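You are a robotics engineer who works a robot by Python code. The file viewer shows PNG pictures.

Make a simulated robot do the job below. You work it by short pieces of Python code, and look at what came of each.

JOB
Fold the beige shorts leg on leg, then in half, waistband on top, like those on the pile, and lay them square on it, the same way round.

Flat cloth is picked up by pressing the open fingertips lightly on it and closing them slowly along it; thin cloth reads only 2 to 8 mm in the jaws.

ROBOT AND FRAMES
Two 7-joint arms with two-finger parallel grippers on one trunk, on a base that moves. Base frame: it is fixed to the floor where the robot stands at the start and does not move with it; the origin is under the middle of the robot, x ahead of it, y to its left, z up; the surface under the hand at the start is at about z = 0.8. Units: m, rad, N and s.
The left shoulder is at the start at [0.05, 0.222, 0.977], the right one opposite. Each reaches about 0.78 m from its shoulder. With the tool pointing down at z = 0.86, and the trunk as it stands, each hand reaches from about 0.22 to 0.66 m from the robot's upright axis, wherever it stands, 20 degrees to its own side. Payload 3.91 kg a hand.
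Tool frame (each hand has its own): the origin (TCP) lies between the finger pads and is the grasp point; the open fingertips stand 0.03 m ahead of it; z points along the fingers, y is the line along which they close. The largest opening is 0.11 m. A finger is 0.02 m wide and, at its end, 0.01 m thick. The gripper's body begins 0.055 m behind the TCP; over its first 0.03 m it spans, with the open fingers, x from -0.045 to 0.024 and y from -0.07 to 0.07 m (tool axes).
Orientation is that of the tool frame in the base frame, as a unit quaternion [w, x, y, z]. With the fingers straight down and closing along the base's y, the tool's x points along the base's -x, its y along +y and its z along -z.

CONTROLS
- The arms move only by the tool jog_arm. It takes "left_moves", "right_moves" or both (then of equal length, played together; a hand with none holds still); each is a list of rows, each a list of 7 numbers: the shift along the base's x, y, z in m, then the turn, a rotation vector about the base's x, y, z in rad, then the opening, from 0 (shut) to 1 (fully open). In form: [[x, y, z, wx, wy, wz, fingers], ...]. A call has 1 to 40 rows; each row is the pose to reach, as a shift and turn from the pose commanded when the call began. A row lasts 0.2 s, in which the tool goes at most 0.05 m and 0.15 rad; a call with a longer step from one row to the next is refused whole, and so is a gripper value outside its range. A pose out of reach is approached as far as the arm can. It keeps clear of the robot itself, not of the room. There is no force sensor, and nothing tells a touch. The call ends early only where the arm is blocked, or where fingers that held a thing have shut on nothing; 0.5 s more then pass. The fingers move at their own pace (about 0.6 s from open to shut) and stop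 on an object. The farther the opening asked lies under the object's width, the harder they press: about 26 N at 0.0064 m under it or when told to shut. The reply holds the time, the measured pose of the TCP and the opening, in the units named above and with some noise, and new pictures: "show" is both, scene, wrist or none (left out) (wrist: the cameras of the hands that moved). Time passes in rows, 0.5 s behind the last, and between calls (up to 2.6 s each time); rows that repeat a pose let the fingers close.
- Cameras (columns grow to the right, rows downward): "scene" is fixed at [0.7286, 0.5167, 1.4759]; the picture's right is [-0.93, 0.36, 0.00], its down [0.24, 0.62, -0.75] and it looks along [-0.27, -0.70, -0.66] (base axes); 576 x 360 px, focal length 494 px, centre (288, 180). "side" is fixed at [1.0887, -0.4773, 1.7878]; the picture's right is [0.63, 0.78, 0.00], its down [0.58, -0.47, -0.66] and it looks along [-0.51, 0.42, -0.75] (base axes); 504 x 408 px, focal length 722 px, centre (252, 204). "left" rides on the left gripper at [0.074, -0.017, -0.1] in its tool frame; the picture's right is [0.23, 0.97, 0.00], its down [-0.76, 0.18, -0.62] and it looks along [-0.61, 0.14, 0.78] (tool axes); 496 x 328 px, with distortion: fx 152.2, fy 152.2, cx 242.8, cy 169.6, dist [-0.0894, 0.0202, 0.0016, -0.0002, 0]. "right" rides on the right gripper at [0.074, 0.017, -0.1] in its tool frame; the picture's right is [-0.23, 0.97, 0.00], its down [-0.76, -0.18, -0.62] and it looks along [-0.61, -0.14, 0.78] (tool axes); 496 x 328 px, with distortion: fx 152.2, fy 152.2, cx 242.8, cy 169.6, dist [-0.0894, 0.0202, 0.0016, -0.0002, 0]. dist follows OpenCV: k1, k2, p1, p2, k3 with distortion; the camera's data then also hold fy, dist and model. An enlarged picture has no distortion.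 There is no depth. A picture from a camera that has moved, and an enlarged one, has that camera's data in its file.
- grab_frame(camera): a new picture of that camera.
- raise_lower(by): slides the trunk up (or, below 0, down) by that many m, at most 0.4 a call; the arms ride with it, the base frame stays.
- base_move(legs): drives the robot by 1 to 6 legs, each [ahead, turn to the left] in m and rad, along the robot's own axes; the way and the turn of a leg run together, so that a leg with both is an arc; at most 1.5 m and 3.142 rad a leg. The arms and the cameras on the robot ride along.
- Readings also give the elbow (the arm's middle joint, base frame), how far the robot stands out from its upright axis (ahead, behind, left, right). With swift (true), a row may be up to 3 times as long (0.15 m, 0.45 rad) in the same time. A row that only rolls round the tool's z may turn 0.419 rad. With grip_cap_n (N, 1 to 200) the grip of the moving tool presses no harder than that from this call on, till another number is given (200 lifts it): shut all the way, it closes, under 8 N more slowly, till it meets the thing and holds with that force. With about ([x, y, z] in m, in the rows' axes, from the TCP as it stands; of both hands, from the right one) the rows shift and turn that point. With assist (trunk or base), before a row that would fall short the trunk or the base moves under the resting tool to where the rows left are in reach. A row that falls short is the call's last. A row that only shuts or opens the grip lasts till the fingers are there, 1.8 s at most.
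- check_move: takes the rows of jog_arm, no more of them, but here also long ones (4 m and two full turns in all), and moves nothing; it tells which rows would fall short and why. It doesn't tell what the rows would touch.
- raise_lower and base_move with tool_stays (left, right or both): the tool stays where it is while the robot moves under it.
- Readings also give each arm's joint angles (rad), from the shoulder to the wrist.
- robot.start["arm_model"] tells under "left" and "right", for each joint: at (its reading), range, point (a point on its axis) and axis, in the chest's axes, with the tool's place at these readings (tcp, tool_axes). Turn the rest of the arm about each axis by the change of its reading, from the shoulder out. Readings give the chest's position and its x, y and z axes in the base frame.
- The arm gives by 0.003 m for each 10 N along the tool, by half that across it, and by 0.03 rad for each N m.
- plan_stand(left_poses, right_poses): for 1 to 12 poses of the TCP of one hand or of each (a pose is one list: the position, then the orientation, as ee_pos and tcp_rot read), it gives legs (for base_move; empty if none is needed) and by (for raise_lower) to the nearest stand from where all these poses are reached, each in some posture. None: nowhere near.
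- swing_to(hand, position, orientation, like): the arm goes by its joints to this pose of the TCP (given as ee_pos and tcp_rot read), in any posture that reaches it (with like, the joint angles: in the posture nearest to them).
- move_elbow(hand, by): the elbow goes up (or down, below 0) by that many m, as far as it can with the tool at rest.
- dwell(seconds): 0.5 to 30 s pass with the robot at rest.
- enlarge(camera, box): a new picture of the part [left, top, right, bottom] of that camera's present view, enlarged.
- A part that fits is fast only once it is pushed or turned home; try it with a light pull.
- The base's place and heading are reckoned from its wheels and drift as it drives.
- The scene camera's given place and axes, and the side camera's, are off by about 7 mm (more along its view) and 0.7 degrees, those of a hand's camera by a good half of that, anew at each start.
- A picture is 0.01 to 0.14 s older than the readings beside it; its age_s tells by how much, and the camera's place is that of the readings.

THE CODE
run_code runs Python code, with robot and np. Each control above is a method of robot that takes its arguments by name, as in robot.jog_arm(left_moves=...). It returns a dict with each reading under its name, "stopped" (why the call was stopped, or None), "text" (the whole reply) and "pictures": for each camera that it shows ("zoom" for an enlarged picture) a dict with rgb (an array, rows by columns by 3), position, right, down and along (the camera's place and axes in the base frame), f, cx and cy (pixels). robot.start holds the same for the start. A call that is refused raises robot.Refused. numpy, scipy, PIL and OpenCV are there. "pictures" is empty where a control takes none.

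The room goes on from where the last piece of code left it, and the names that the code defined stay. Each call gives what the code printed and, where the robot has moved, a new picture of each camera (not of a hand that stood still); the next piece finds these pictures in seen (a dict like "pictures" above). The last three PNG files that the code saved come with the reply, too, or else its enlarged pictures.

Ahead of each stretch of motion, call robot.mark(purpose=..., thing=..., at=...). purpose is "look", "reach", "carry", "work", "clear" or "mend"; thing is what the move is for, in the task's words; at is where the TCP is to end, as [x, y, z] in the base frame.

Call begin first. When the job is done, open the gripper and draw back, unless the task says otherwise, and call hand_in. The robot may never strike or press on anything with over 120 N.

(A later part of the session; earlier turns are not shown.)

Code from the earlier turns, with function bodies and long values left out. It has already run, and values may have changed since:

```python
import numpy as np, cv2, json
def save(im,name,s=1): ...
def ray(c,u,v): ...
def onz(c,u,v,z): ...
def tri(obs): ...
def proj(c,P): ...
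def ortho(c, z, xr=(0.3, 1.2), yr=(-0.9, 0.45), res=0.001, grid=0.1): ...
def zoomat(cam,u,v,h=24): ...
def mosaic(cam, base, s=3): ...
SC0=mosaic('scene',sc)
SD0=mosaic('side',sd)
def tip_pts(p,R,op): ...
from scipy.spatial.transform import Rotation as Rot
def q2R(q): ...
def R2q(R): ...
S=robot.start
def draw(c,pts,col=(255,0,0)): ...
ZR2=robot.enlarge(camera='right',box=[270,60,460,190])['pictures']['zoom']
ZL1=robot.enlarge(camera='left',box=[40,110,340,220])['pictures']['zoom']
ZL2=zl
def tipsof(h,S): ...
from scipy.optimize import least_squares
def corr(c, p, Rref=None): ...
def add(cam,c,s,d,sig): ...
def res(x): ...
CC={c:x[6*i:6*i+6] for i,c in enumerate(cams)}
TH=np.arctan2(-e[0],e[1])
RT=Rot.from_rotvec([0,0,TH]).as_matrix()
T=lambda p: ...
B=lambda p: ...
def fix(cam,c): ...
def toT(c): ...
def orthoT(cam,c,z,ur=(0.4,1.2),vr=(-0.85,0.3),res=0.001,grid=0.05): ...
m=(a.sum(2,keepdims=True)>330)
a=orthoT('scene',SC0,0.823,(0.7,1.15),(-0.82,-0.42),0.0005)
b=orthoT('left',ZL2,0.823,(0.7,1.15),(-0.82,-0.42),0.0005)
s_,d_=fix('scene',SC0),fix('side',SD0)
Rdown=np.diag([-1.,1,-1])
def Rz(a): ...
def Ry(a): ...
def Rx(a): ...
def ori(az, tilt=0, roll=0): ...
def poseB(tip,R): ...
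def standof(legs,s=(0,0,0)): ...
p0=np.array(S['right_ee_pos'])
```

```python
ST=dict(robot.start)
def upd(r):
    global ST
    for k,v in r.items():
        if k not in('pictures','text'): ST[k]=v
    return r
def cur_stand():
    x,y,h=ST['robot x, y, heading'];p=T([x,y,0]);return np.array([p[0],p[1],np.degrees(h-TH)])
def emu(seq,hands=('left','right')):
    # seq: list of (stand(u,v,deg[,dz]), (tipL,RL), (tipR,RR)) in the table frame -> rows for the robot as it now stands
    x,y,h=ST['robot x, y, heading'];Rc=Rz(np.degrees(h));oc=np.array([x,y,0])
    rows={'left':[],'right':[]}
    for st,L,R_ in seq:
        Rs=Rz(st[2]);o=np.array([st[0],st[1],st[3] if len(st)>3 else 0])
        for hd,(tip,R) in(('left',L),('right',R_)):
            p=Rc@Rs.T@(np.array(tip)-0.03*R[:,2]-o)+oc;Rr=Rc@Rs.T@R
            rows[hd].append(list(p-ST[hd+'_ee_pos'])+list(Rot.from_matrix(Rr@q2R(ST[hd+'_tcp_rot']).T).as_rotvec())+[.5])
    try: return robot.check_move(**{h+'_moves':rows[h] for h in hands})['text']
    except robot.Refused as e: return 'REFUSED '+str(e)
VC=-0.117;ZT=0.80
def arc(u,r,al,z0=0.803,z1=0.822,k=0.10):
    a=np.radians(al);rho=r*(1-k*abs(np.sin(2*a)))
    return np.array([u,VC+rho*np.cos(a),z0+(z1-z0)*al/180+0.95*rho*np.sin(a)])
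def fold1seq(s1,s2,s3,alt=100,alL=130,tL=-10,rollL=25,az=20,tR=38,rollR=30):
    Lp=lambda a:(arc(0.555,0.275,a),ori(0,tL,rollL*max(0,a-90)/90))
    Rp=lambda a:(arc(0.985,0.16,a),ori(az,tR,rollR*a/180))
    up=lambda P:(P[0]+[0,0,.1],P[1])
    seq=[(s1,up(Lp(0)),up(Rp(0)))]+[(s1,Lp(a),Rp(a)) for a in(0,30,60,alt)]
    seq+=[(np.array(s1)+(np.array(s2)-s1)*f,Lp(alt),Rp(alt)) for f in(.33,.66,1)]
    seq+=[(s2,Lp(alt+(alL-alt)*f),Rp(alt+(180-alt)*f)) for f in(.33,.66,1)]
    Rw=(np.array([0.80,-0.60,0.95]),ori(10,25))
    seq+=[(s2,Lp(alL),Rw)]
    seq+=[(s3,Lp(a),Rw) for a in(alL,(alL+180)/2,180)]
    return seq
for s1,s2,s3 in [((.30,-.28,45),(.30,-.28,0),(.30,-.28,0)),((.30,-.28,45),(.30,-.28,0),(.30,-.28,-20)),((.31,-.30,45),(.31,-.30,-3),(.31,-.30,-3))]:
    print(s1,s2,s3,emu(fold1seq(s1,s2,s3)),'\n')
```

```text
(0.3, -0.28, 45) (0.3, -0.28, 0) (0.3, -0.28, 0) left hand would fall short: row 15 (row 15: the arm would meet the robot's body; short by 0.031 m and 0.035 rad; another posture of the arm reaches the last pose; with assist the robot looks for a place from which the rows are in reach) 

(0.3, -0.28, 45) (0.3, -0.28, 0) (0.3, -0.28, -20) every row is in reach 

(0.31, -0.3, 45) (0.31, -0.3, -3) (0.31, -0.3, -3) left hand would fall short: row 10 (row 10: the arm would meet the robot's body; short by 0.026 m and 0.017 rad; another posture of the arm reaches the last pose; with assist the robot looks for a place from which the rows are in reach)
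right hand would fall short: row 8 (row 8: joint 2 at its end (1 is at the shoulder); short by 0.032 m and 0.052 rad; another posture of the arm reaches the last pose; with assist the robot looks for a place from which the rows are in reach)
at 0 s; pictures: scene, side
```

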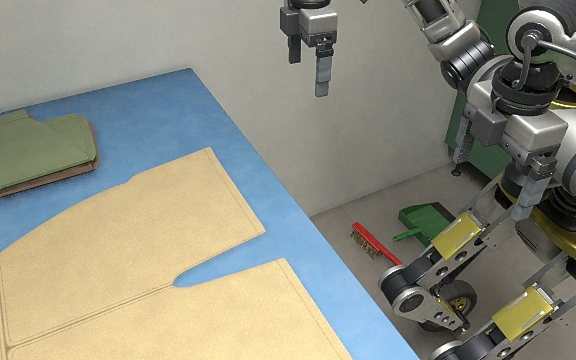

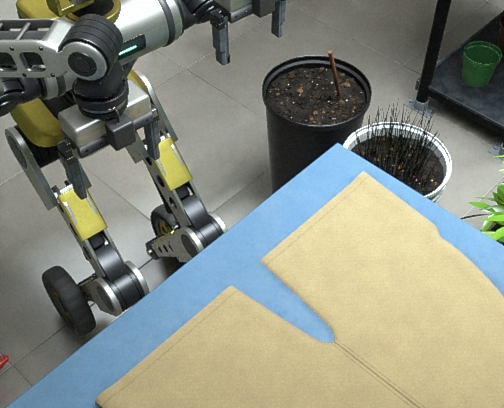

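```python
def fold1sim(s1,s2,alt=90,uL=0.56,tL=-10,rollL=15,az=25,tR=40,rollR=30):
    Lp=lambda a:(arc(uL,0.275,a),ori(0,tL*min(1,a/90),rollL*max(0,a-90)/90))
    Rp=lambda a:(arc(0.985,0.16,a),ori(az,tR,rollR*a/180))
    up=lambda P:(P[0]+[0,0,.1],P[1])
    seq=[(s1,up(Lp(0)),up(Rp(0)))]+[(s1,Lp(a),Rp(a)) for a in(0,30,60,alt)]
    seq+=[(np.array(s1)+(np.array(s2)-s1)*f,Lp(alt),Rp(alt)) for f in(.33,.66,1)]
    seq+=[(s2,Lp(a),Rp(a)) for a in np.linspace(alt,180,5)[1:]]
    return seq
import re
def short(t): return 'OK' if 'every row' in t else ' / '.join(re.findall(r'(\w+ hand) would fall short: [^(]*\((row \d+: [^;]*; short by [\d.]+ m)',t).__repr__().split('), ('))
for u0,v0,h1 in[(.30,-.34,50),(.32,-.34,48),(.30,-.38,60),(.32,-.38,55),(.32,-.42,60)]:
    for h2 in(15,8,0):
        print(u0,v0,h1,h2,short(emu(fold1sim((u0,v0,h1),(u0,v0,h2)))))
```

```text
0.3 -0.34 50 15 OK
0.3 -0.34 50 8 [('right hand', 'row 8: joint 2 at its end (1 is at the shoulder); short by 0.029 m')]
0.3 -0.34 50 0 [('right hand', 'row 8: the arm is stretched; short by 0.111 m')]
0.32 -0.34 48 15 OK
0.32 -0.34 48 8 OK
0.32 -0.34 48 0 [('right hand', 'row 8: joint 2 at its end (1 is at the shoulder); short by 0.061 m')]
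0.3 -0.38 60 15 [('left hand', 'row 1: the arm is stretched; short by 0.006 m' / 'right hand', 'row 8: the arm is stretched; short by 0.021 m')]
0.3 -0.38 60 8 [('left hand', 'row 1: the arm is stretched; short by 0.006 m' / 'right hand', 'row 8: joint 2, 4 at its end (1 is at the shoulder); short by 0.088 m')]
0.3 -0.38 60 0 [('left hand', 'row 1: the arm is stretched; short by 0.006 m' / 'right hand', 'row 8: joint 2 at its end (1 is at the shoulder); short by 0.179 m')]
0.32 -0.38 55 15 OK
0.32 -0.38 55 8 [('right hand', 'row 8: joint 2 at its end (1 is at the shoulder); short by 0.047 m')]
0.32 -0.38 55 0 [('left hand', 'row 8: joint 1, 6 at its end (1 is at the shoulder); short by 0.025 m' / 'right hand', 'row 8: joint 2 at its end (1 is at the shoulder); short by 0.133 m')]
0.32 -0.42 60 15 [('left hand', 'row 1: the arm is stretched; short by 0.022 m' / 'right hand', 'row 8: joint 2 at its end (1 is at the shoulder); short by 0.048 m')]
0.32 -0.42 60 8 [('left hand', 'row 1: the arm is stretched; short by 0.022 m' / 'right hand', 'row 8: joint 2 at its end (1 is at the shoulder); short by 0.121 m')]
0.32 -0.42 60 0 [('left hand', 'row 1: the arm is stretched; short by 0.022 m' / 'right hand', 'row 8: joint 2, 4 at its end (1 is at the shoulder); short by 0.231 m')]
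at 0 s; pictures: scene, side
```

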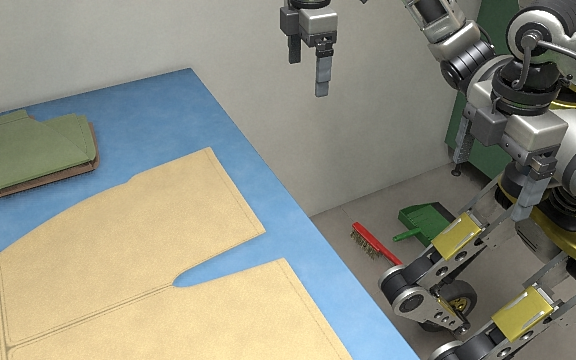

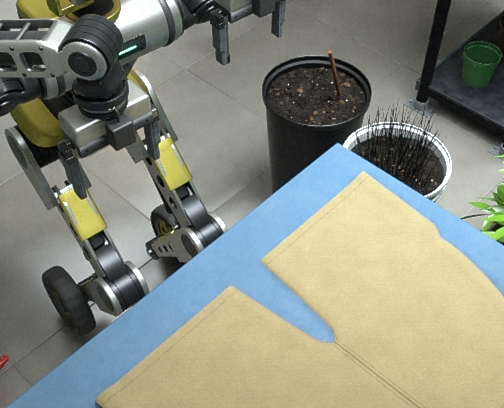

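```python
def packet(c,yaw,z,roll,tL,tR,w=0.22):
    # c: middle between the grips (u,v); yaw 0 = as picked (left grip at +v); -90 = at the pile
    d=Rz(yaw)@np.array([0,w/2,0]);c=np.array([c[0],c[1],z])
    f=lambda t:Rz(yaw)@Ry(-roll)@ori(90,t)
    return (c+d,f(tL)),(c-d,f(tR))
def pileseq(u0,v0,h1,h2,tL=25,tR=25,r0=30,r1=50,dz=0.0,u1=None,v1=None):
    s1=np.array([u0,v0,h1,0]);s2=np.array([u1 or u0,v1 or v0,h2,dz])
    seq=[(s1,*packet((.75,-.265),0,.95,0,tL,tR)),(s1,*packet((.75,-.265),0,.806,0,tL,tR)),(s1,*packet((.75,-.265),0,1.12,0,tL,tR))]
    c=np.array([u0,v0])*0+s2[:2]+(Rz(h2-h1)@np.array([.75-u0,-.265-v0,0]))[:2]
    seq+=[(s2,*packet(c,h2-h1,1.12+dz,0,tL,tR))]
    e=np.array([.92,-.70])
    for f in(.5,1): seq+=[(s2,*packet(c+(e-c)*f,h2-h1+(-90-h2+h1)*f,1.11,r0*f,tL,tR))]
    for f in(.33,.66,1): seq+=[(s2,*packet((.92,-.70+.205*f),-90,1.09-.24*f,r0+(r1-r0)*f,tL,tR))]
    return seq
print(packet((0,0),-90,0,45,25,25)[0][1][:,2])
for a in [(.32,-.34,10,-40),(.32,-.34,0,-40),(.32,-.34,0,-48),(.32,-.34,-10,-45)]:
    for tL,tR in[(25,25),(35,30)]:
        for dz in(0,0.1):
            print(a,tL,tR,dz,short(emu(pileseq(*a,tL=tL,tR=tR,dz=dz))))
```

```text
[ 0.42261826 -0.64085638 -0.64085638]
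(0.32, -0.34, 10, -40) 25 25 0 [('left hand', 'row 5: the arm is stretched; short by 0.012 m' / 'right hand', 'row 1: joint 6, 7 at its end (1 is at the shoulder); short by 0.024 m')]
(0.32, -0.34, 10, -40) 25 25 0.1 [('left hand', 'row 6: the arm is stretched; short by 0.062 m' / 'right hand', 'row 1: joint 6, 7 at its end (1 is at the shoulder); short by 0.024 m')]
(0.32, -0.34, 10, -40) 35 30 0 [('left hand', 'row 6: the arm is stretched; short by 0.127 m' / 'right hand', 'row 1: joint 6, 7 at its end (1 is at the shoulder); short by 0.025 m')]
(0.32, -0.34, 10, -40) 35 30 0.1 [('left hand', 'row 6: the arm is stretched; short by 0.028 m' / 'right hand', 'row 1: joint 6, 7 at its end (1 is at the shoulder); short by 0.025 m')]
(0.32, -0.34, 0, -40) 25 25 0 [('left hand', 'row 6: joint 4 at its end (1 is at the shoulder); short by 0.143 m' / 'right hand', 'row 1: joint 6, 7 at its end (1 is at the shoulder); short by 0.046 m')]
(0.32, -0.34, 0, -40) 25 25 0.1 [('left hand', 'row 6: the arm is stretched; short by 0.058 m' / 'right hand', 'row 1: joint 6, 7 at its end (1 is at the shoulder); short by 0.046 m')]
(0.32, -0.34, 0, -40) 35 30 0 [('left hand', 'row 6: the arm is stretched; short by 0.11 m' / 'right hand', 'row 1: joint 6, 7 at its end (1 is at the shoulder); short by 0.047 m')]
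(0.32, -0.34, 0, -40) 35 30 0.1 [('left hand', 'row 6: the arm is stretched; short by 0.026 m' / 'right hand', 'row 1: joint 6, 7 at its end (1 is at the shoulder); short by 0.047 m')]
(0.32, -0.34, 0, -48) 25 25 0 [('left hand', 'row 6: the arm is stretched; short by 0.096 m' / 'right hand', 'row 1: joint 6, 7 at its end (1 is at the shoulder); short by 0.046 m')]
(0.32, -0.34, 0, -48) 25 25 0.1 [('left hand', 'row 6: the arm is stretched; short by 0.014 m' / 'right hand', 'row 1: joint 6, 7 at its end (1 is at the shoulder); short by 0.046 m')]
(0.32, -0.34, 0, -48) 35 30 0 [('left hand', 'row 6: joint 4 at its end (1 is at the shoulder); short by 0.055 m' / 'right hand', 'row 1: joint 6, 7 at its end (1 is at the shoulder); short by 0.047 m')]
(0.32, -0.34, 0, -48) 35 30 0.1 [('right hand', 'row 1: joint 6, 7 at its end (1 is at the shoulder); short by 0.047 m')]
(0.32, -0.34, -10, -45) 25 25 0 [('left hand', 'row 6: joint 4 at its end (1 is at the shoulder); short by 0.107 m' / 'right hand', 'row 1: joint 6, 7 at its end (1 is at the shoulder); short by 0.076 m')]
(0.32, -0.34, -10, -45) 25 25 0.1 [('left hand', 'row 6: the arm is stretched; short by 0.029 m' / 'right hand', 'row 1: joint 6, 7 at its end (1 is at the shoulder); short by 0.076 m')]
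(0.32, -0.34, -10, -45) 35 30 0 [('left hand', 'row 6: joint 4 at its end (1 is at the shoulder); short by 0.071 m' / 'right hand', 'row 1: joint 7 at its end (1 is at the shoulder); short by 0.077 m')]
(0.32, -0.34, -10, -45) 35 30 0.1 [('right hand', 'row 1: joint 7 at its end (1 is at the shoulder); short by 0.077 m')]
at 0 s; pictures: scene, side
```

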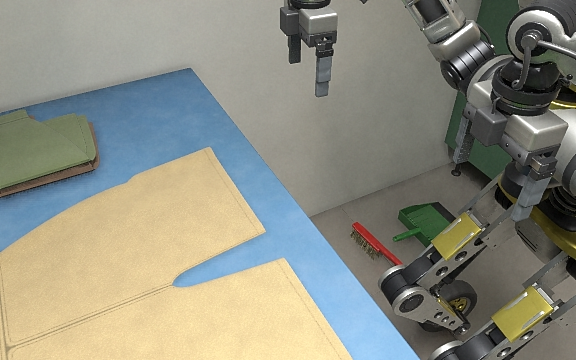

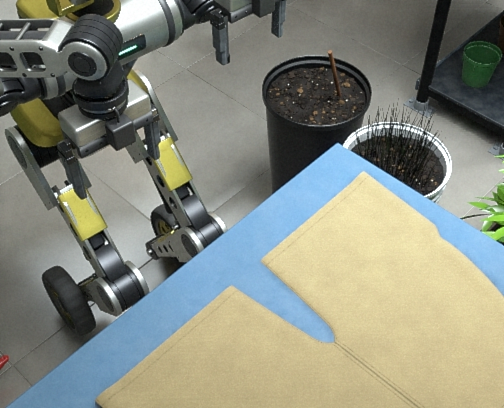

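```python
for p in[(930,651),(1150,567),(1345,492)]: print('wall',np.round(T(onz(s_,*p,0)),3))
print('leg L',np.round(T(onz(fix('left',ZL1),998/3,180/3,0)),3),np.round(T(onz(fix('left',ZL1),1021/3,181/3,0)),3),np.round(T(onz(fix('right',ZR2),216/3,68/3,0)),3),np.round(T(onz(fix('right',ZR2),218/3,108/3,0)),3))
print('brush end',np.round(T(onz(d_,27,1075,0.015)),3))
def track(legs,s,n=25):
    x,y,h=s;out=[]
    for a,t in legs:
        for i in range(n):
            x+=a/n*np.cos(h+t/n/2);y+=a/n*np.sin(h+t/n/2);h+=t/n
            p=T([x,y,0]);out.append((p[0],p[1],np.degrees(h-TH)))
    return np.array(out)
def clear(legs):
    tr=track(legs,ST['robot x, y, heading']);o={}
    W=lambda q:np.array([s[:2]+(Rz(s[2])@np.array([q[0],q[1],0]))[:2] for s in tr])
    o['hand-wall']=min(W(q)[:,1].min() for q in[(.475,-.215),(.45,-.265),(.40,-.265)])+.818
    o['elbow-wall']=W((.2,-.353))[:,1].min()-.077+.818
    wh=np.vstack([W((x,-.225)) for x in np.linspace(-.22,.02,7)])
    o['wheel-brush']=min(np.linalg.norm(wh-b,axis=1).min() for b in[(-.137,-.365),(-.13,-.45),(-.11,-.55)])
    kn=np.vstack([W((.25,y)) for y in(.18,.07,-.07,-.18)])
    o['knee-leg']=np.linalg.norm(kn-[.52,.115],axis=1).min()-.025
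    return np.round(tr[-1],3),{k:round(float(v),3) for k,v in o.items()}
def mk(goal,b,frac):
    # turn, straight, arc of b degrees, turn
    g=B([goal[0],goal[1],0])[:2];s=ST['robot x, y, heading']
    def f(z):
        L=[[0,z[0]],[z[1]*(1-frac),0],[z[1]*frac,np.radians(b)]];e=track(L,s)[-1];return e[:2]-goal[:2]
    z=least_squares(f,[-.8,.45]).x
    return [[0,z[0]],[z[1]*(1-frac),0],[z[1]*frac,np.radians(b)],[0,np.radians(goal[2])+TH-s[2]-z[0]-np.radians(b)]]
for goal in[(.32,-.34,48),(.32,-.32,46),(.32,-.30,44)]:
  for b,frac in[(0,.5),(40,.4),(60,.4),(80,.4),(100,.4),(100,.55),(60,.6)]:
    L=mk(np.array(goal),b,frac);print(goal,b,frac,np.round(L,2).tolist(),clear(L)[1])
```

```text
wall [ 0.027 -0.815  0.   ]
wall [-0.345 -0.812  0.   ]
wall [-0.717 -0.81   0.   ]
leg L [0.511 0.095 0.   ] [0.509 0.13  0.   ] [0.506 0.097 0.   ] [0.537 0.094 0.   ]
brush end [-0.136 -0.371  0.015]
(0.32, -0.34, 48) 0 0.5 [[0.0, -0.69], [0.23, 0.0], [0.23, 0.0], [0.0, 1.66]] {'hand-wall': -0.032, 'elbow-wall': -0.005, 'wheel-brush': 0.126, 'knee-leg': 0.164}
(0.32, -0.34, 48) 40 0.4 [[0.0, -0.83], [0.29, 0.0], [0.19, 0.7], [0.0, 1.1]] {'hand-wall': 0.041, 'elbow-wall': 0.008, 'wheel-brush': 0.056, 'knee-leg': 0.164}
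(0.32, -0.34, 48) 60 0.4 [[0.0, -0.89], [0.3, 0.0], [0.2, 1.05], [0.0, 0.81]] {'hand-wall': 0.028, 'elbow-wall': 0.012, 'wheel-brush': 0.032, 'knee-leg': 0.164}
(0.32, -0.34, 48) 80 0.4 [[0.0, -0.95], [0.31, 0.0], [0.21, 1.4], [0.0, 0.52]] {'hand-wall': 0.008, 'elbow-wall': 0.002, 'wheel-brush': 0.015, 'knee-leg': 0.164}
(0.32, -0.34, 48) 100 0.4 [[0.0, -1.01], [0.32, 0.0], [0.22, 1.75], [0.0, 0.23]] {'hand-wall': -0.015, 'elbow-wall': -0.014, 'wheel-brush': 0.011, 'knee-leg': 0.166}
(0.32, -0.34, 48) 100 0.55 [[0.0, -1.15], [0.25, 0.0], [0.3, 1.75], [0.0, 0.36]] {'hand-wall': 0.004, 'elbow-wall': -0.008, 'wheel-brush': 0.005, 'knee-leg': 0.164}
(0.32, -0.34, 48) 60 0.6 [[0.0, -1.0], [0.2, 0.0], [0.3, 1.05], [0.0, 0.92]] {'hand-wall': 0.052, 'elbow-wall': 0.016, 'wheel-brush': 0.016, 'knee-leg': 0.164}
(0.32, -0.32, 46) 0 0.5 [[0.0, -0.66], [0.23, 0.0], [0.23, 0.0], [0.0, 1.59]] {'hand-wall': -0.008, 'elbow-wall': 0.015, 'wheel-brush': 0.131, 'knee-leg': 0.146}
(0.32, -0.32, 46) 40 0.4 [[0.0, -0.8], [0.28, 0.0], [0.19, 0.7], [0.0, 1.03]] {'hand-wall': 0.061, 'elbow-wall': 0.03, 'wheel-brush': 0.062, 'knee-leg': 0.146}
(0.32, -0.32, 46) 60 0.4 [[0.0, -0.86], [0.29, 0.0], [0.19, 1.05], [0.0, 0.75]] {'hand-wall': 0.046, 'elbow-wall': 0.032, 'wheel-brush': 0.039, 'knee-leg': 0.146}
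(0.32, -0.32, 46) 80 0.4 [[0.0, -0.92], [0.3, 0.0], [0.2, 1.4], [0.0, 0.46]] {'hand-wall': 0.025, 'elbow-wall': 0.021, 'wheel-brush': 0.019, 'knee-leg': 0.146}
(0.32, -0.32, 46) 100 0.4 [[0.0, -0.98], [0.31, 0.0], [0.21, 1.75], [0.0, 0.16]] {'hand-wall': 0.002, 'elbow-wall': 0.004, 'wheel-brush': 0.014, 'knee-leg': 0.152}
(0.32, -0.32, 46) 100 0.55 [[0.0, -1.12], [0.24, 0.0], [0.3, 1.75], [0.0, 0.3]] {'hand-wall': 0.021, 'elbow-wall': 0.01, 'wheel-brush': 0.004, 'knee-leg': 0.146}
(0.32, -0.32, 46) 60 0.6 [[0.0, -0.97], [0.19, 0.0], [0.29, 1.05], [0.0, 0.85]] {'hand-wall': 0.07, 'elbow-wall': 0.037, 'wheel-brush': 0.023, 'knee-leg': 0.146}
(0.32, -0.3, 44) 0 0.5 [[0.0, -0.63], [0.22, 0.0], [0.22, 0.0], [0.0, 1.53]] {'hand-wall': 0.016, 'elbow-wall': 0.035, 'wheel-brush': 0.136, 'knee-leg': 0.128}
(0.32, -0.3, 44) 40 0.4 [[0.0, -0.77], [0.27, 0.0], [0.18, 0.7], [0.0, 0.96]] {'hand-wall': 0.081, 'elbow-wall': 0.051, 'wheel-brush': 0.068, 'knee-leg': 0.128}
(0.32, -0.3, 44) 60 0.4 [[0.0, -0.83], [0.28, 0.0], [0.19, 1.05], [0.0, 0.68]] {'hand-wall': 0.064, 'elbow-wall': 0.051, 'wheel-brush': 0.045, 'knee-leg': 0.128}
(0.32, -0.3, 44) 80 0.4 [[0.0, -0.89], [0.29, 0.0], [0.19, 1.4], [0.0, 0.39]] {'hand-wall': 0.042, 'elbow-wall': 0.039, 'wheel-brush': 0.026, 'knee-leg': 0.128}
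(0.32, -0.3, 44) 100 0.4 [[0.0, -0.95], [0.3, 0.0], [0.2, 1.75], [0.0, 0.1]] {'hand-wall': 0.019, 'elbow-wall': 0.022, 'wheel-brush': 0.015, 'knee-leg': 0.141}
(0.32, -0.3, 44) 100 0.55 [[0.0, -1.08], [0.23, 0.0], [0.29, 1.75], [0.0, 0.23]] {'hand-wall': 0.037, 'elbow-wall': 0.028, 'wheel-brush': 0.008, 'knee-leg': 0.128}
(0.32, -0.3, 44) 60 0.6 [[0.0, -0.94], [0.19, 0.0], [0.28, 1.05], [0.0, 0.79]] {'hand-wall': 0.088, 'elbow-wall': 0.057, 'wheel-brush': 0.03, 'knee-leg': 0.128}
at 0 s; pictures: none, as the robot has not moved
```

```python
AM=robot.start['arm_model']
def fk(h,q):
    m=AM[h];R=np.eye(3);t=np.zeros(3);pts=[];ax=[]
    for i in range(7):
        a=np.array(m['axis'][i]);a=a/np.linalg.norm(a);p=np.array(m['point'][i])
        pts.append(R@p+t);ax.append(R@a)
        Ri=Rot.from_rotvec(a*(q[i]-m['at'][i])).as_matrix()
        t=R@(p-Ri@p)+t;R=R@Ri
    return R@np.array(m['tcp'])+t,R@np.array(m['tool_axes']).T,np.array(pts),np.array(ax)
def ik(h,p,R,q0,it=60,el=None):
    # chest frame; least joint motion from q0
    q=np.array(q0,float);lo,hi=np.array(AM[h]['range']).T
    for _ in range(it):
        pp,RR,pts,ax=fk(h,q)
        e=np.r_[p-pp,Rot.from_matrix(R@RR.T).as_rotvec()*.3]
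        J=np.vstack([np.cross(ax,pp-pts).T,ax.T*.3])
        if el is not None:
            Je=np.cross(ax,pts[3]-pts).T;Je[:,3:]=0;e=np.r_[e,.03*(el-pts[3])];J=np.vstack([J,.03*Je])
        dq=np.linalg.solve(J.T@J+2e-5*np.eye(7),J.T@e);dq*=min(1,.2/max(1e-9,abs(dq).max()))
        q=np.clip(q+dq,lo+.02,hi-.02)
        if abs(dq).max()<1e-4:break
    return q,np.linalg.norm(e[:3]),fk(h,q)[2]
print(robot.check_move(left_moves=[[.15,-.15,0,0,0,0,1]],right_moves=[[.03,.15,0,0,0,0,1]])['text'])
print(robot.check_move(left_moves=[[.1,-.25,0,0,0,0,1]])['text'])
for d in[(-.05,.14,0),(-.03,.18,0),(0,.16,0),(-.08,.16,-.05)]:
    p=np.array(ST['right_ee_pos'])+d-ST['chest position'];q,e,pts=ik('right',p,Rdown,ST['right_joint angles']);print(d,np.round(q,2),e,np.round(pts[3]+ST['chest position'],3))
```

```text
left hand would fall short: row 1 (row 1: the arm would meet the other arm; short by 0.023 m and 0.0 rad; another posture of the arm reaches the last pose; with assist the robot looks for a place from which the rows are in reach)
right hand would fall short: row 1 (row 1: the arm would meet the other arm; short by 0.02 m and 0.0 rad; another posture of the arm reaches the last pose; with assist the robot looks for a place from which the rows are in reach)
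every row is in reach
(-0.05, 0.14, 0) [ 2.62  0.24 -2.06  1.44 -0.56  1.63 -2.18] 3.9676360631115626e-08 [ 0.204 -0.275  1.227]
(-0.03, 0.18, 0) [ 2.56  0.09 -2.05  1.26 -0.56  1.65 -2.19] 3.3573646271590266e-07 [ 0.222 -0.233  1.22 ]
(0, 0.16, 0) [ 2.51  0.1  -2.08  1.17 -0.6   1.68 -2.27] 2.2220122225294823e-07 [ 0.235 -0.236  1.211]
(-0.08, 0.16, -0.05) [ 2.62  0.24 -2.05  1.66 -0.57  1.45 -2.06] 1.52905366020847e-06 [ 0.203 -0.276  1.228]
at 0 s; pictures: scene, side
```

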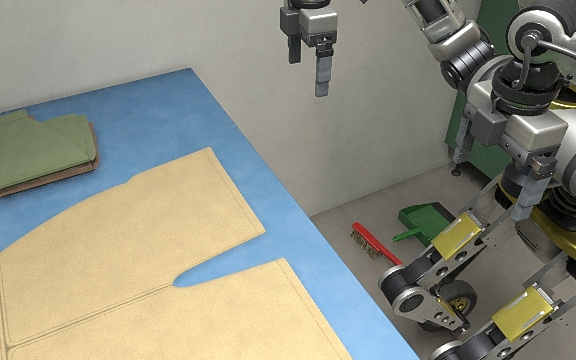

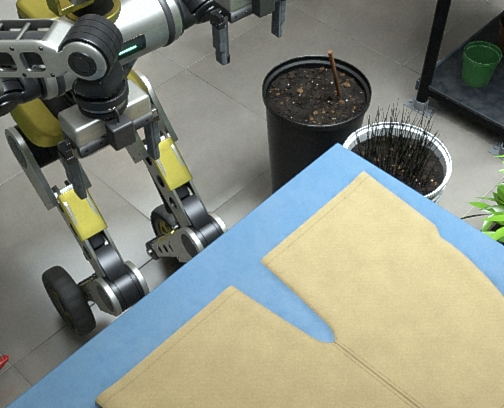

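```python
from scipy.spatial.transform import Slerp
# odometry frame -> table frame: p_T = RO@p + tO (corrected after drives)
RO=RT.T.copy();tO=np.zeros(3)
o2t=lambda p:RO@np.array(p)+tO
t2o=lambda p:RO.T@(np.array(p)-tO)
def cur_stand():
    x,y,h=ST['robot x, y, heading'];p=o2t([x,y,0]);return np.array([p[0],p[1],np.degrees(h+np.arctan2(RO[1,0],RO[0,0]))])
CMD={}
def sync(hs=('left','right')):
    for h in hs: CMD[h]=[np.array(ST[h+'_ee_pos']),q2R(ST[h+'_tcp_rot']),CMD[h][2] if h in CMD else ST[h+'_opening']]
sync()
def tipT(h,meas=True):
    p,R=(np.array(ST[h+'_ee_pos']),q2R(ST[h+'_tcp_rot'])) if meas else CMD[h][:2]
    return o2t(p+0.03*R[:,2]),RO@R
def cmdT(h): return (*tipT(h,False),CMD[h][2])
def rows_of(h,poses):
    p0,R0,_=CMD[h];rows=[]
    for tip,R,op in poses:
        p=t2o(np.array(tip)-0.03*R[:,2]);Ro=RO.T@R
        rows.append([float(v) for v in list(p-p0)+list(Rot.from_matrix(Ro@R0.T).as_rotvec())+[min(1,max(0,op/0.11))]])
    return rows
def path(wps,n,ease=True,smooth=True):
    # wps: [(tip,R,opening)...] incl. the start; n rows, spread by length
    from scipy.interpolate import PchipInterpolator,interp1d
    P=np.array([w[0] for w in wps],float);Rs=Rot.from_matrix(np.array([w[1] for w in wps]))
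    d=np.maximum(np.linalg.norm(np.diff(P,axis=0),axis=1),(Rs[1:]*Rs[:-1].inv()).magnitude()/3)+1e-6
    s=np.r_[0,np.cumsum(d)]/d.sum();t=np.arange(1,n+1)/n
    if ease: t=0.55*t+0.45*(3*t*t-2*t**3)
    t=np.clip(t,0,1);s[-1]=1
    F=PchipInterpolator(s,P) if smooth and len(wps)>2 else interp1d(s,P,axis=0)
    return [(F(x),Slerp(s,Rs)(x).as_matrix(),float(np.interp(x,s,[w[2] for w in wps]))) for x in t]
def report():
    print('t',ST['time'],'stand',np.round(cur_stand(),3),'chest z',ST['chest position'][2],'stopped',ST.get('stopped'))
    for h in('left','right'):
        a,R=tipT(h);b,Rb=tipT(h,False)
        print(h,'tip',np.round(a,4),'-cmd',np.round(a-b,4),'rot err %.3f'%Rot.from_matrix(R@Rb.T).magnitude(),'open',ST[h+'_opening'],'elbow',np.round(o2t(ST[h+'_elbow']),3),'q',np.round(ST[h+'_joint angles'],2).tolist())
def check(L=None,R=None):
    kw={h+'_moves':rows_of(h,p) for h,p in(('left',L),('right',R)) if p}
    return robot.check_move(**kw)['text']
def go(L=None,R=None,force=False,quiet=False,**k):
    kw={h+'_moves':rows_of(h,p) for h,p in(('left',L),('right',R)) if p}
    if not force:
        t=robot.check_move(**kw)['text']
        if 'every row' not in t: raise RuntimeError(t)
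    r=upd(robot.jog_arm(**kw,**k))
    for h,p in(('left',L),('right',R)):
        if p: CMD[h]=[t2o(np.array(p[-1][0])-0.03*p[-1][1][:,2]),RO.T@p[-1][1],p[-1][2]]
    if r['stopped']: print('STOPPED',r['text']);sync([h for h,p in(('left',L),('right',R)) if p])
    if not quiet: report()
    return r
def mark(purpose,thing,tip,R=None):
    at=t2o(np.array(tip)-0.03*(R[:,2] if R is not None else np.array([0,0,-1])))
    robot.mark(purpose=purpose,thing=thing,at=[float(v) for v in at])
for a in[(.32,-.33,47,14),(.33,-.33,47,12),(.31,-.33,47,14),(.32,-.32,47,14),(.32,-.34,47,14)]:
    print(a,short(emu(fold1sim(a[:3],(a[0],a[1],a[3])))))
GOAL=np.array([.32,-.33,47])
LEGS=mk(GOAL,25,.3);print(np.round(LEGS,3),clear(LEGS))
mark('reach','beige shorts',[.985,.045,.803],ori(25,40))
c=cmdT('right');go(R=path([c,(c[0]+T([-.05,.14,0]),c[1],0.08)],5))
r=upd(robot.base_move(legs=[[float(a),float(b)] for a,b in LEGS[:2]]));print(r['text']);sync();report()
```

```text
(0.32, -0.33, 47, 14) OK
(0.33, -0.33, 47, 12) [('left hand', "row 9: the arm would meet the robot's body; short by 0.012 m")]
(0.31, -0.33, 47, 14) OK
(0.32, -0.32, 47, 14) [('left hand', "row 12: the arm would meet the robot's body; short by 0.022 m")]
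(0.32, -0.34, 47, 14) OK
[[ 0.    -0.743]
 [ 0.325  0.   ]
 [ 0.139  0.436]
 [ 0.     1.254]] (array([ 0.32, -0.33, 47.  ]), {'hand-wall': 0.04, 'elbow-wall': 0.007, 'wheel-brush': 0.087, 'knee-leg': 0.155})
t 1.6 stand [ 0.00e+00  2.00e-03 -7.28e+00] chest z 0.9777 stopped None
left tip [0.3236 0.1085 1.0319] -cmd [-0.     -0.0002  0.    ] rot err 0.000 open 0.1099 elbow [0.218 0.37  1.19 ] q [2.66, 0.68, -1.91, 1.86, 2.46, -1.74, 1.1]
right tip [ 0.3679 -0.0939  1.04  ] -cmd [ 0.     -0.0001 -0.0002] rot err 0.006 open 0.0803 elbow [ 0.167 -0.298  1.228] q [2.62, 0.23, -2.06, 1.44, -0.56, 1.63, -2.18]
time: 5.9
left_ee_pos: [0.5601, -0.3114, 1.062]
left_tcp_rot: [0.0, 0.363, 0.932, 0.0]
left_opening: 0.1099
left_joint angles: [2.656, 0.681, -1.908, 1.857, 2.457, -1.735, 1.105]
left_elbow: [0.625, -0.037, 1.19]
right_ee_pos: [0.4793, -0.5021, 1.0697]
right_tcp_rot: [0.0, 0.363, 0.932, -0.002]
right_opening: 0.0803
right_joint angles: [2.621, 0.236, -2.063, 1.442, -0.567, 1.627, -2.18]
right_elbow: [0.197, -0.553, 1.228]
trunk travel left (down, up): [-0.22, 0.263]
robot x, y, heading: [0.2355, -0.2105, -0.75]
stands out: [0.42, 0.29, 0.46, 0.34]
chest position: [0.2333, -0.2129, 0.9777]
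chest axes: [[0.7354, -0.6777, -0.0002], [0.6777, 0.7354, 0.0], [0.0002, -0.0001, 1.0]]
t 5.9 stand [  0.207  -0.239 -50.309] chest z 0.9777 stopped None
left tip [ 0.5157 -0.3804  1.032 ] -cmd [0. 0. 0.] rot err 0.000 open 0.1099 elbow [ 0.615 -0.117  1.19 ] q [2.66, 0.68, -1.91, 1.86, 2.46, -1.74, 1.1]
right tip [ 0.4112 -0.5593  1.0397] -cmd [0. 0. 0.] rot err 0.000 open 0.0803 elbow [ 0.125 -0.574  1.228] q [2.62, 0.24, -2.06, 1.44, -0.57, 1.63, -2.18]
at 6 s; pictures: scene, right, left, side
```

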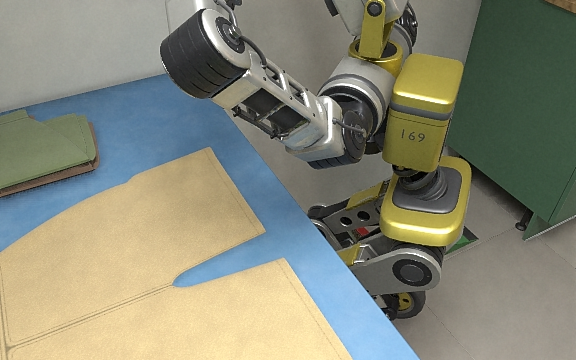

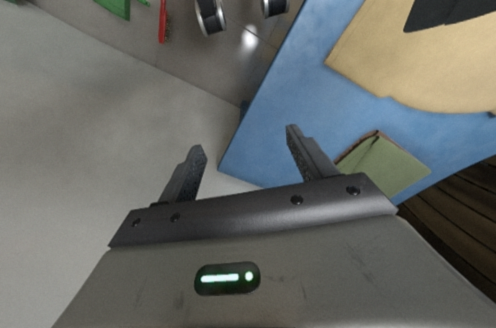

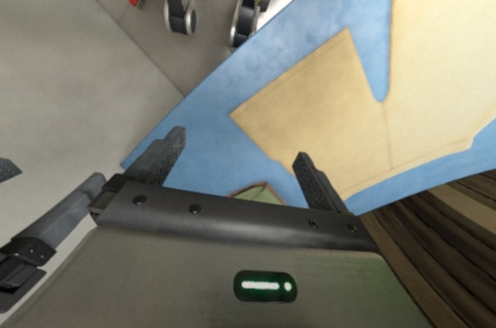

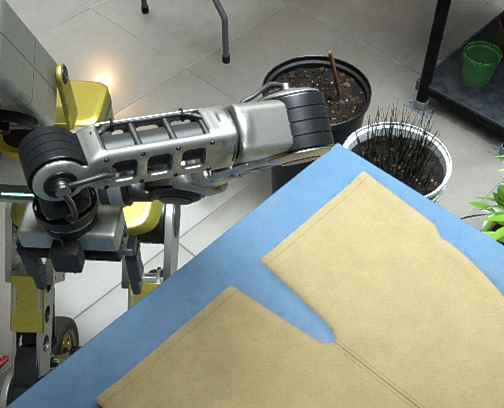

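```python
def camT(cam,c):
    c=fix(cam,c)
    if cam in('scene','side'): return toT(c)
    d=dict(c);d['position']=o2t(c['position'])
    for k in('right','down','along'): d[k]=RO@c[k]
    return d
def zoom(cam,box): return robot.enlarge(camera=cam,box=[int(b) for b in box])['pictures']['zoom']
def orthoM(cam,boxes,z,ur,vr,res=0.001,grid=0.05):
    out=None
    for b in boxes:
        c=camT(cam,zoom(cam,b));o=ortho(c,z,ur,vr,res,0)
        m=ortho(dict(c,rgb=np.full_like(c['rgb'],255)),z,ur,vr,res,0)[...,0]==255
        m=cv2.erode(m.astype(np.uint8),np.ones((3,3)))>0
        if out is None: out=o
        else: out[m]=o[m]
    return gridon(out,ur,vr,res,grid)
def gridon(im,xr,yr,res,grid):
    if not grid: return im
    ov=im.copy()
    xs=np.arange(np.ceil(xr[0]/grid-1e-6)*grid,xr[1],grid);ys=np.arange(np.ceil(yr[0]/grid-1e-6)*grid,yr[1],grid)
    for x in xs: r=int(round((xr[1]-x)/res));cv2.line(ov,(0,r),(im.shape[1],r),(255,255,255),1)
    for y in ys: q=int(round((yr[1]-y)/res));cv2.line(ov,(q,0),(q,im.shape[0]),(255,255,255),1)
    im=cv2.addWeighted(ov,.4,im,.6,0)
    for x in xs: cv2.putText(im,'%.2f'%x,(2,int((xr[1]-x)/res)-2),0,.4,(255,0,0),1)
    for y in ys: cv2.putText(im,'%.2f'%y,(int((yr[1]-y)/res)+2,12),0,.4,(255,0,0),1)
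    return im
save(orthoM('left',[[100,0,496,260],[200,10,400,140],[300,100,496,220],[400,110,496,180]],0.802,(0.4,1.25),(-0.85,0.3)),'a.png',1.3)
save(orthoM('right',[[200,0,496,220],[320,115,440,200]],0.823,(0.4,1.25),(-0.85,0.0)),'b.png',1.3)
save(zoom('left',[320,110,496,220])['rgb'],'c.png',2.5)
```

```text
at 6 s; pictures: a.png, b.png, c.png
```

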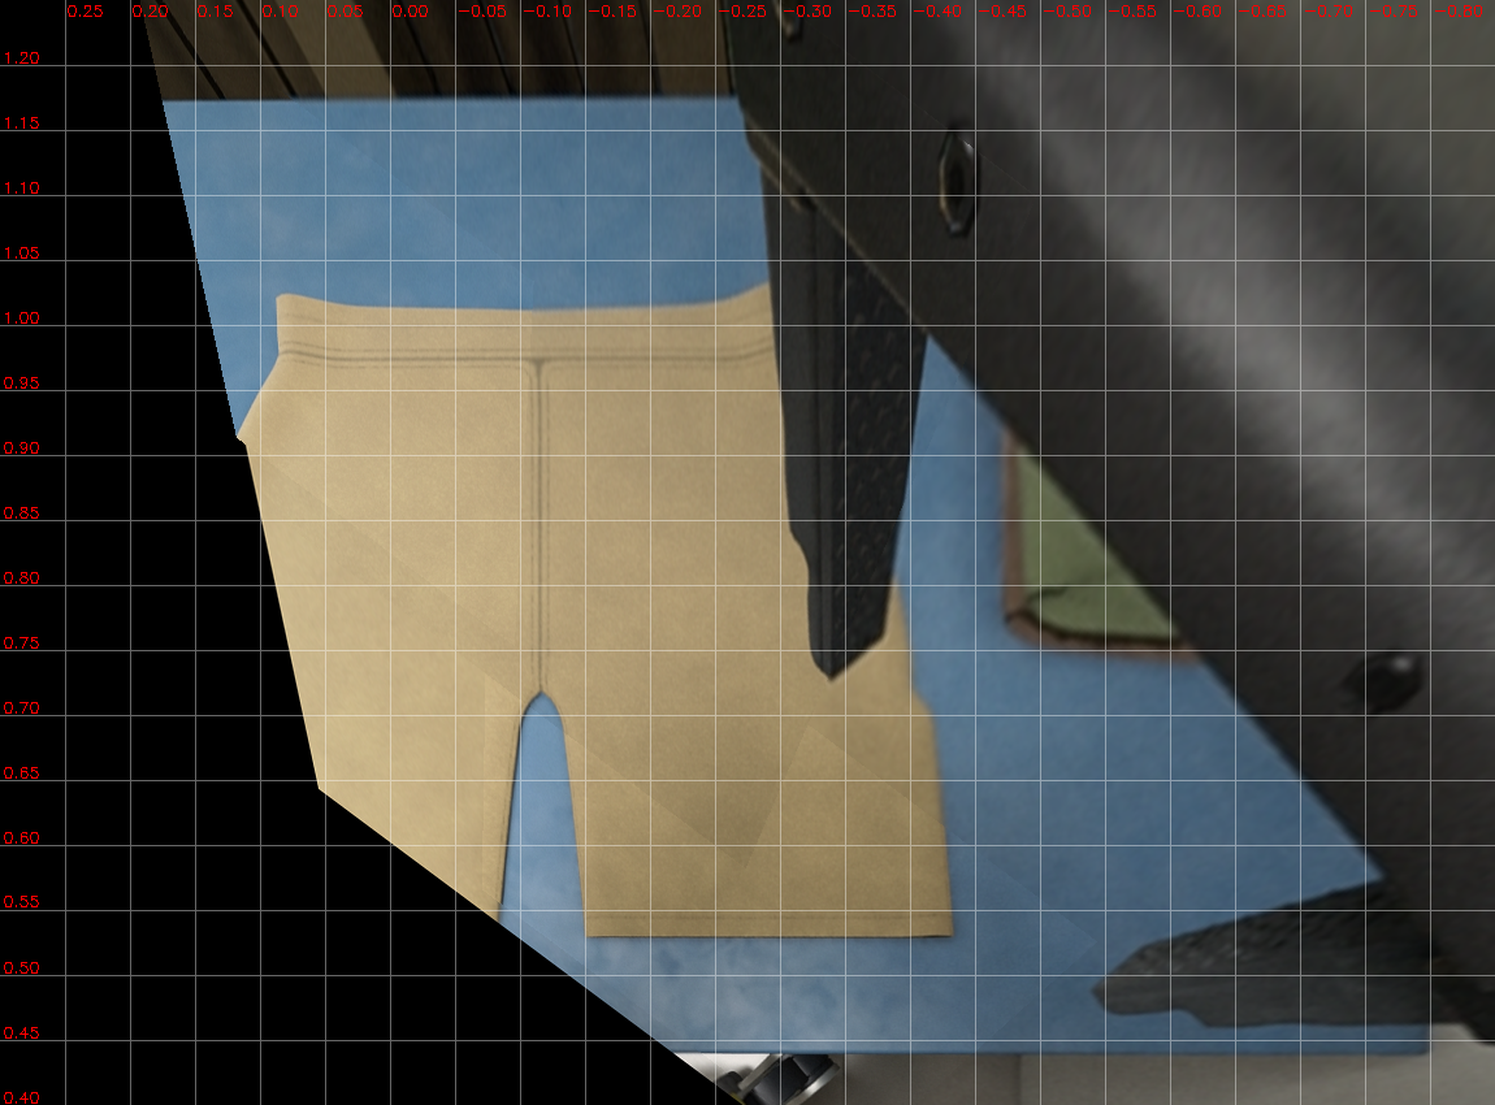

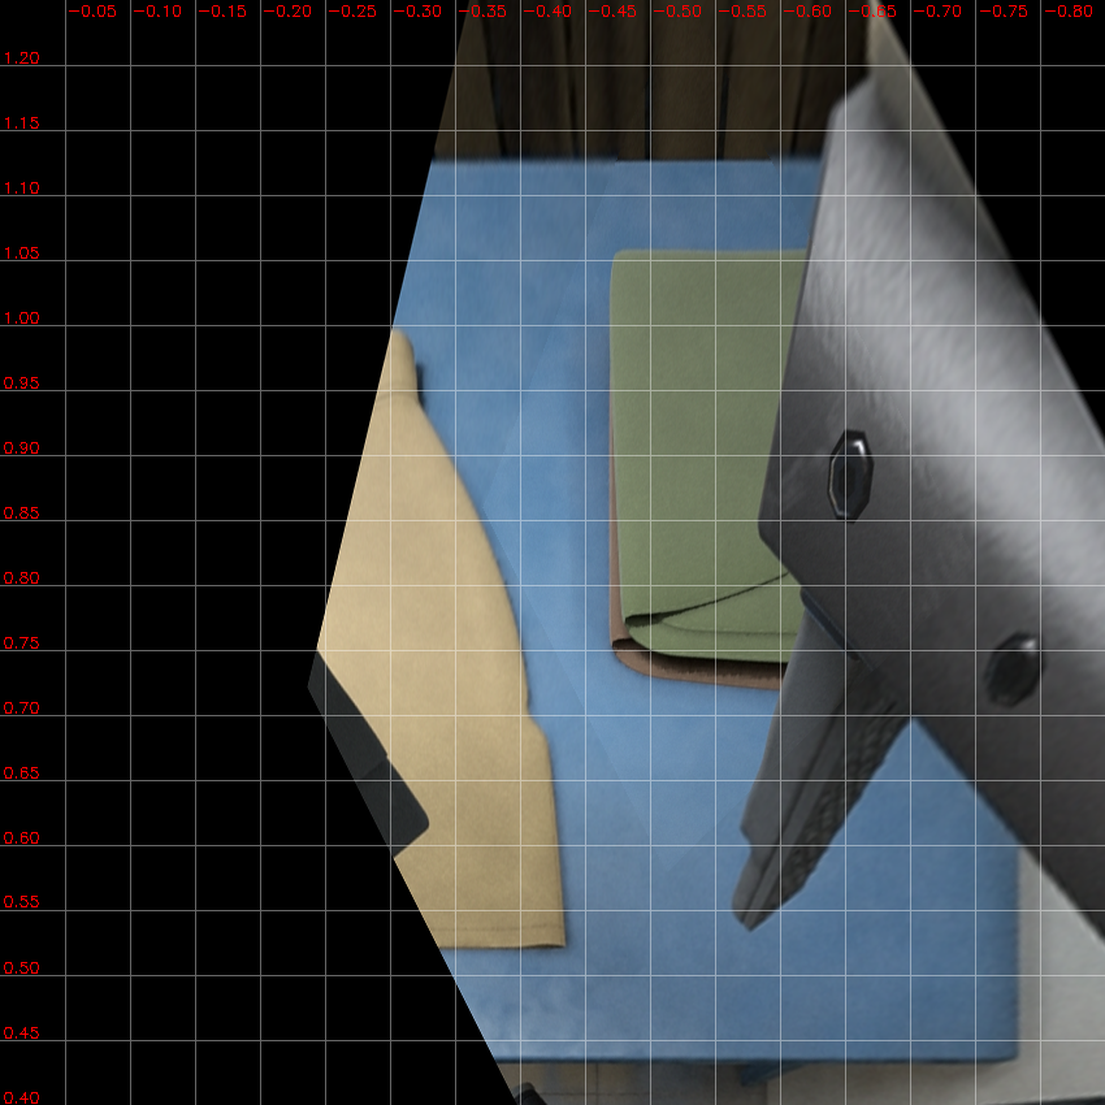

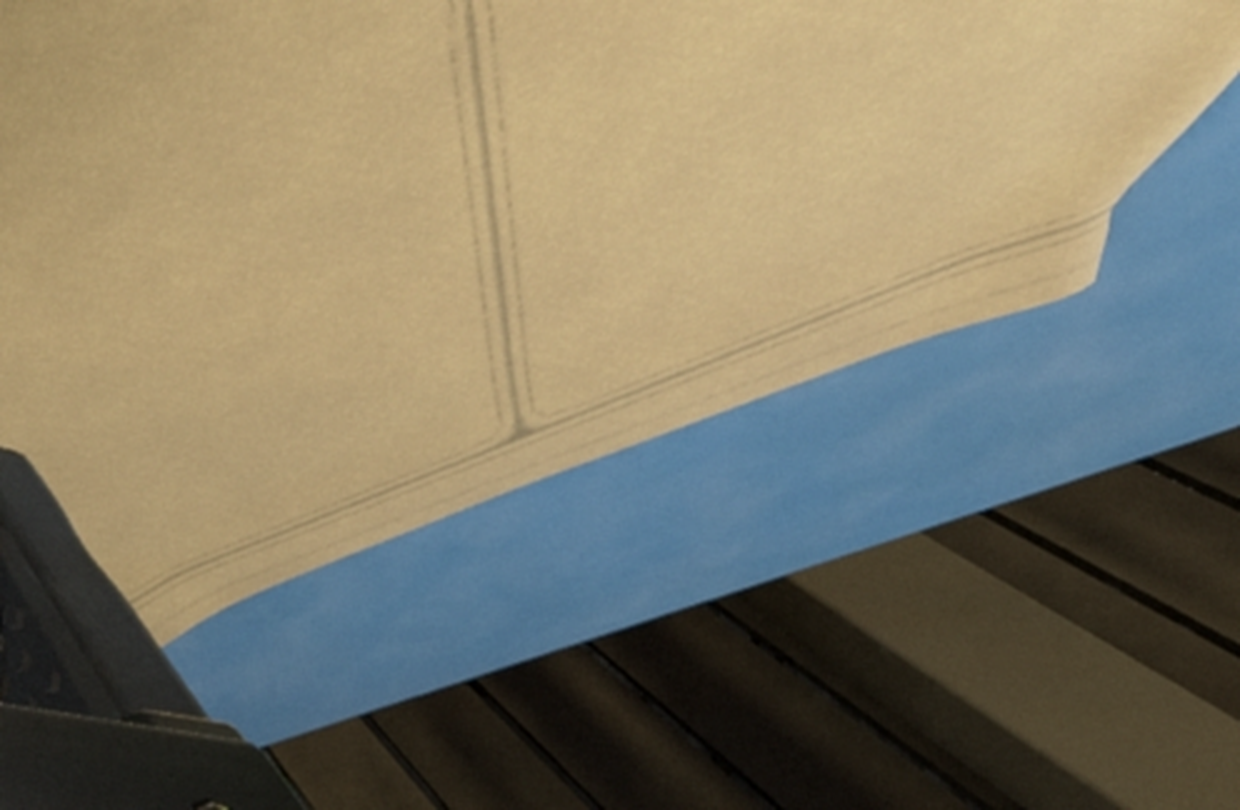

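```python
ims=[zoom('left',[215,85,275,135])['rgb'],zoom('right',[310,35,370,85])['rgb'],zoom('right',[456,80,496,125])['rgb'],zoom('right',[345,120,405,165])['rgb']]
save(np.vstack([np.hstack(ims[:2]),np.hstack(ims[2:])]),'a.png',1.6)
save(zoom('side',[70,360,150,408])['rgb'],'b.png',2)
```

```text
at 6 s; pictures: a.png, b.png
```

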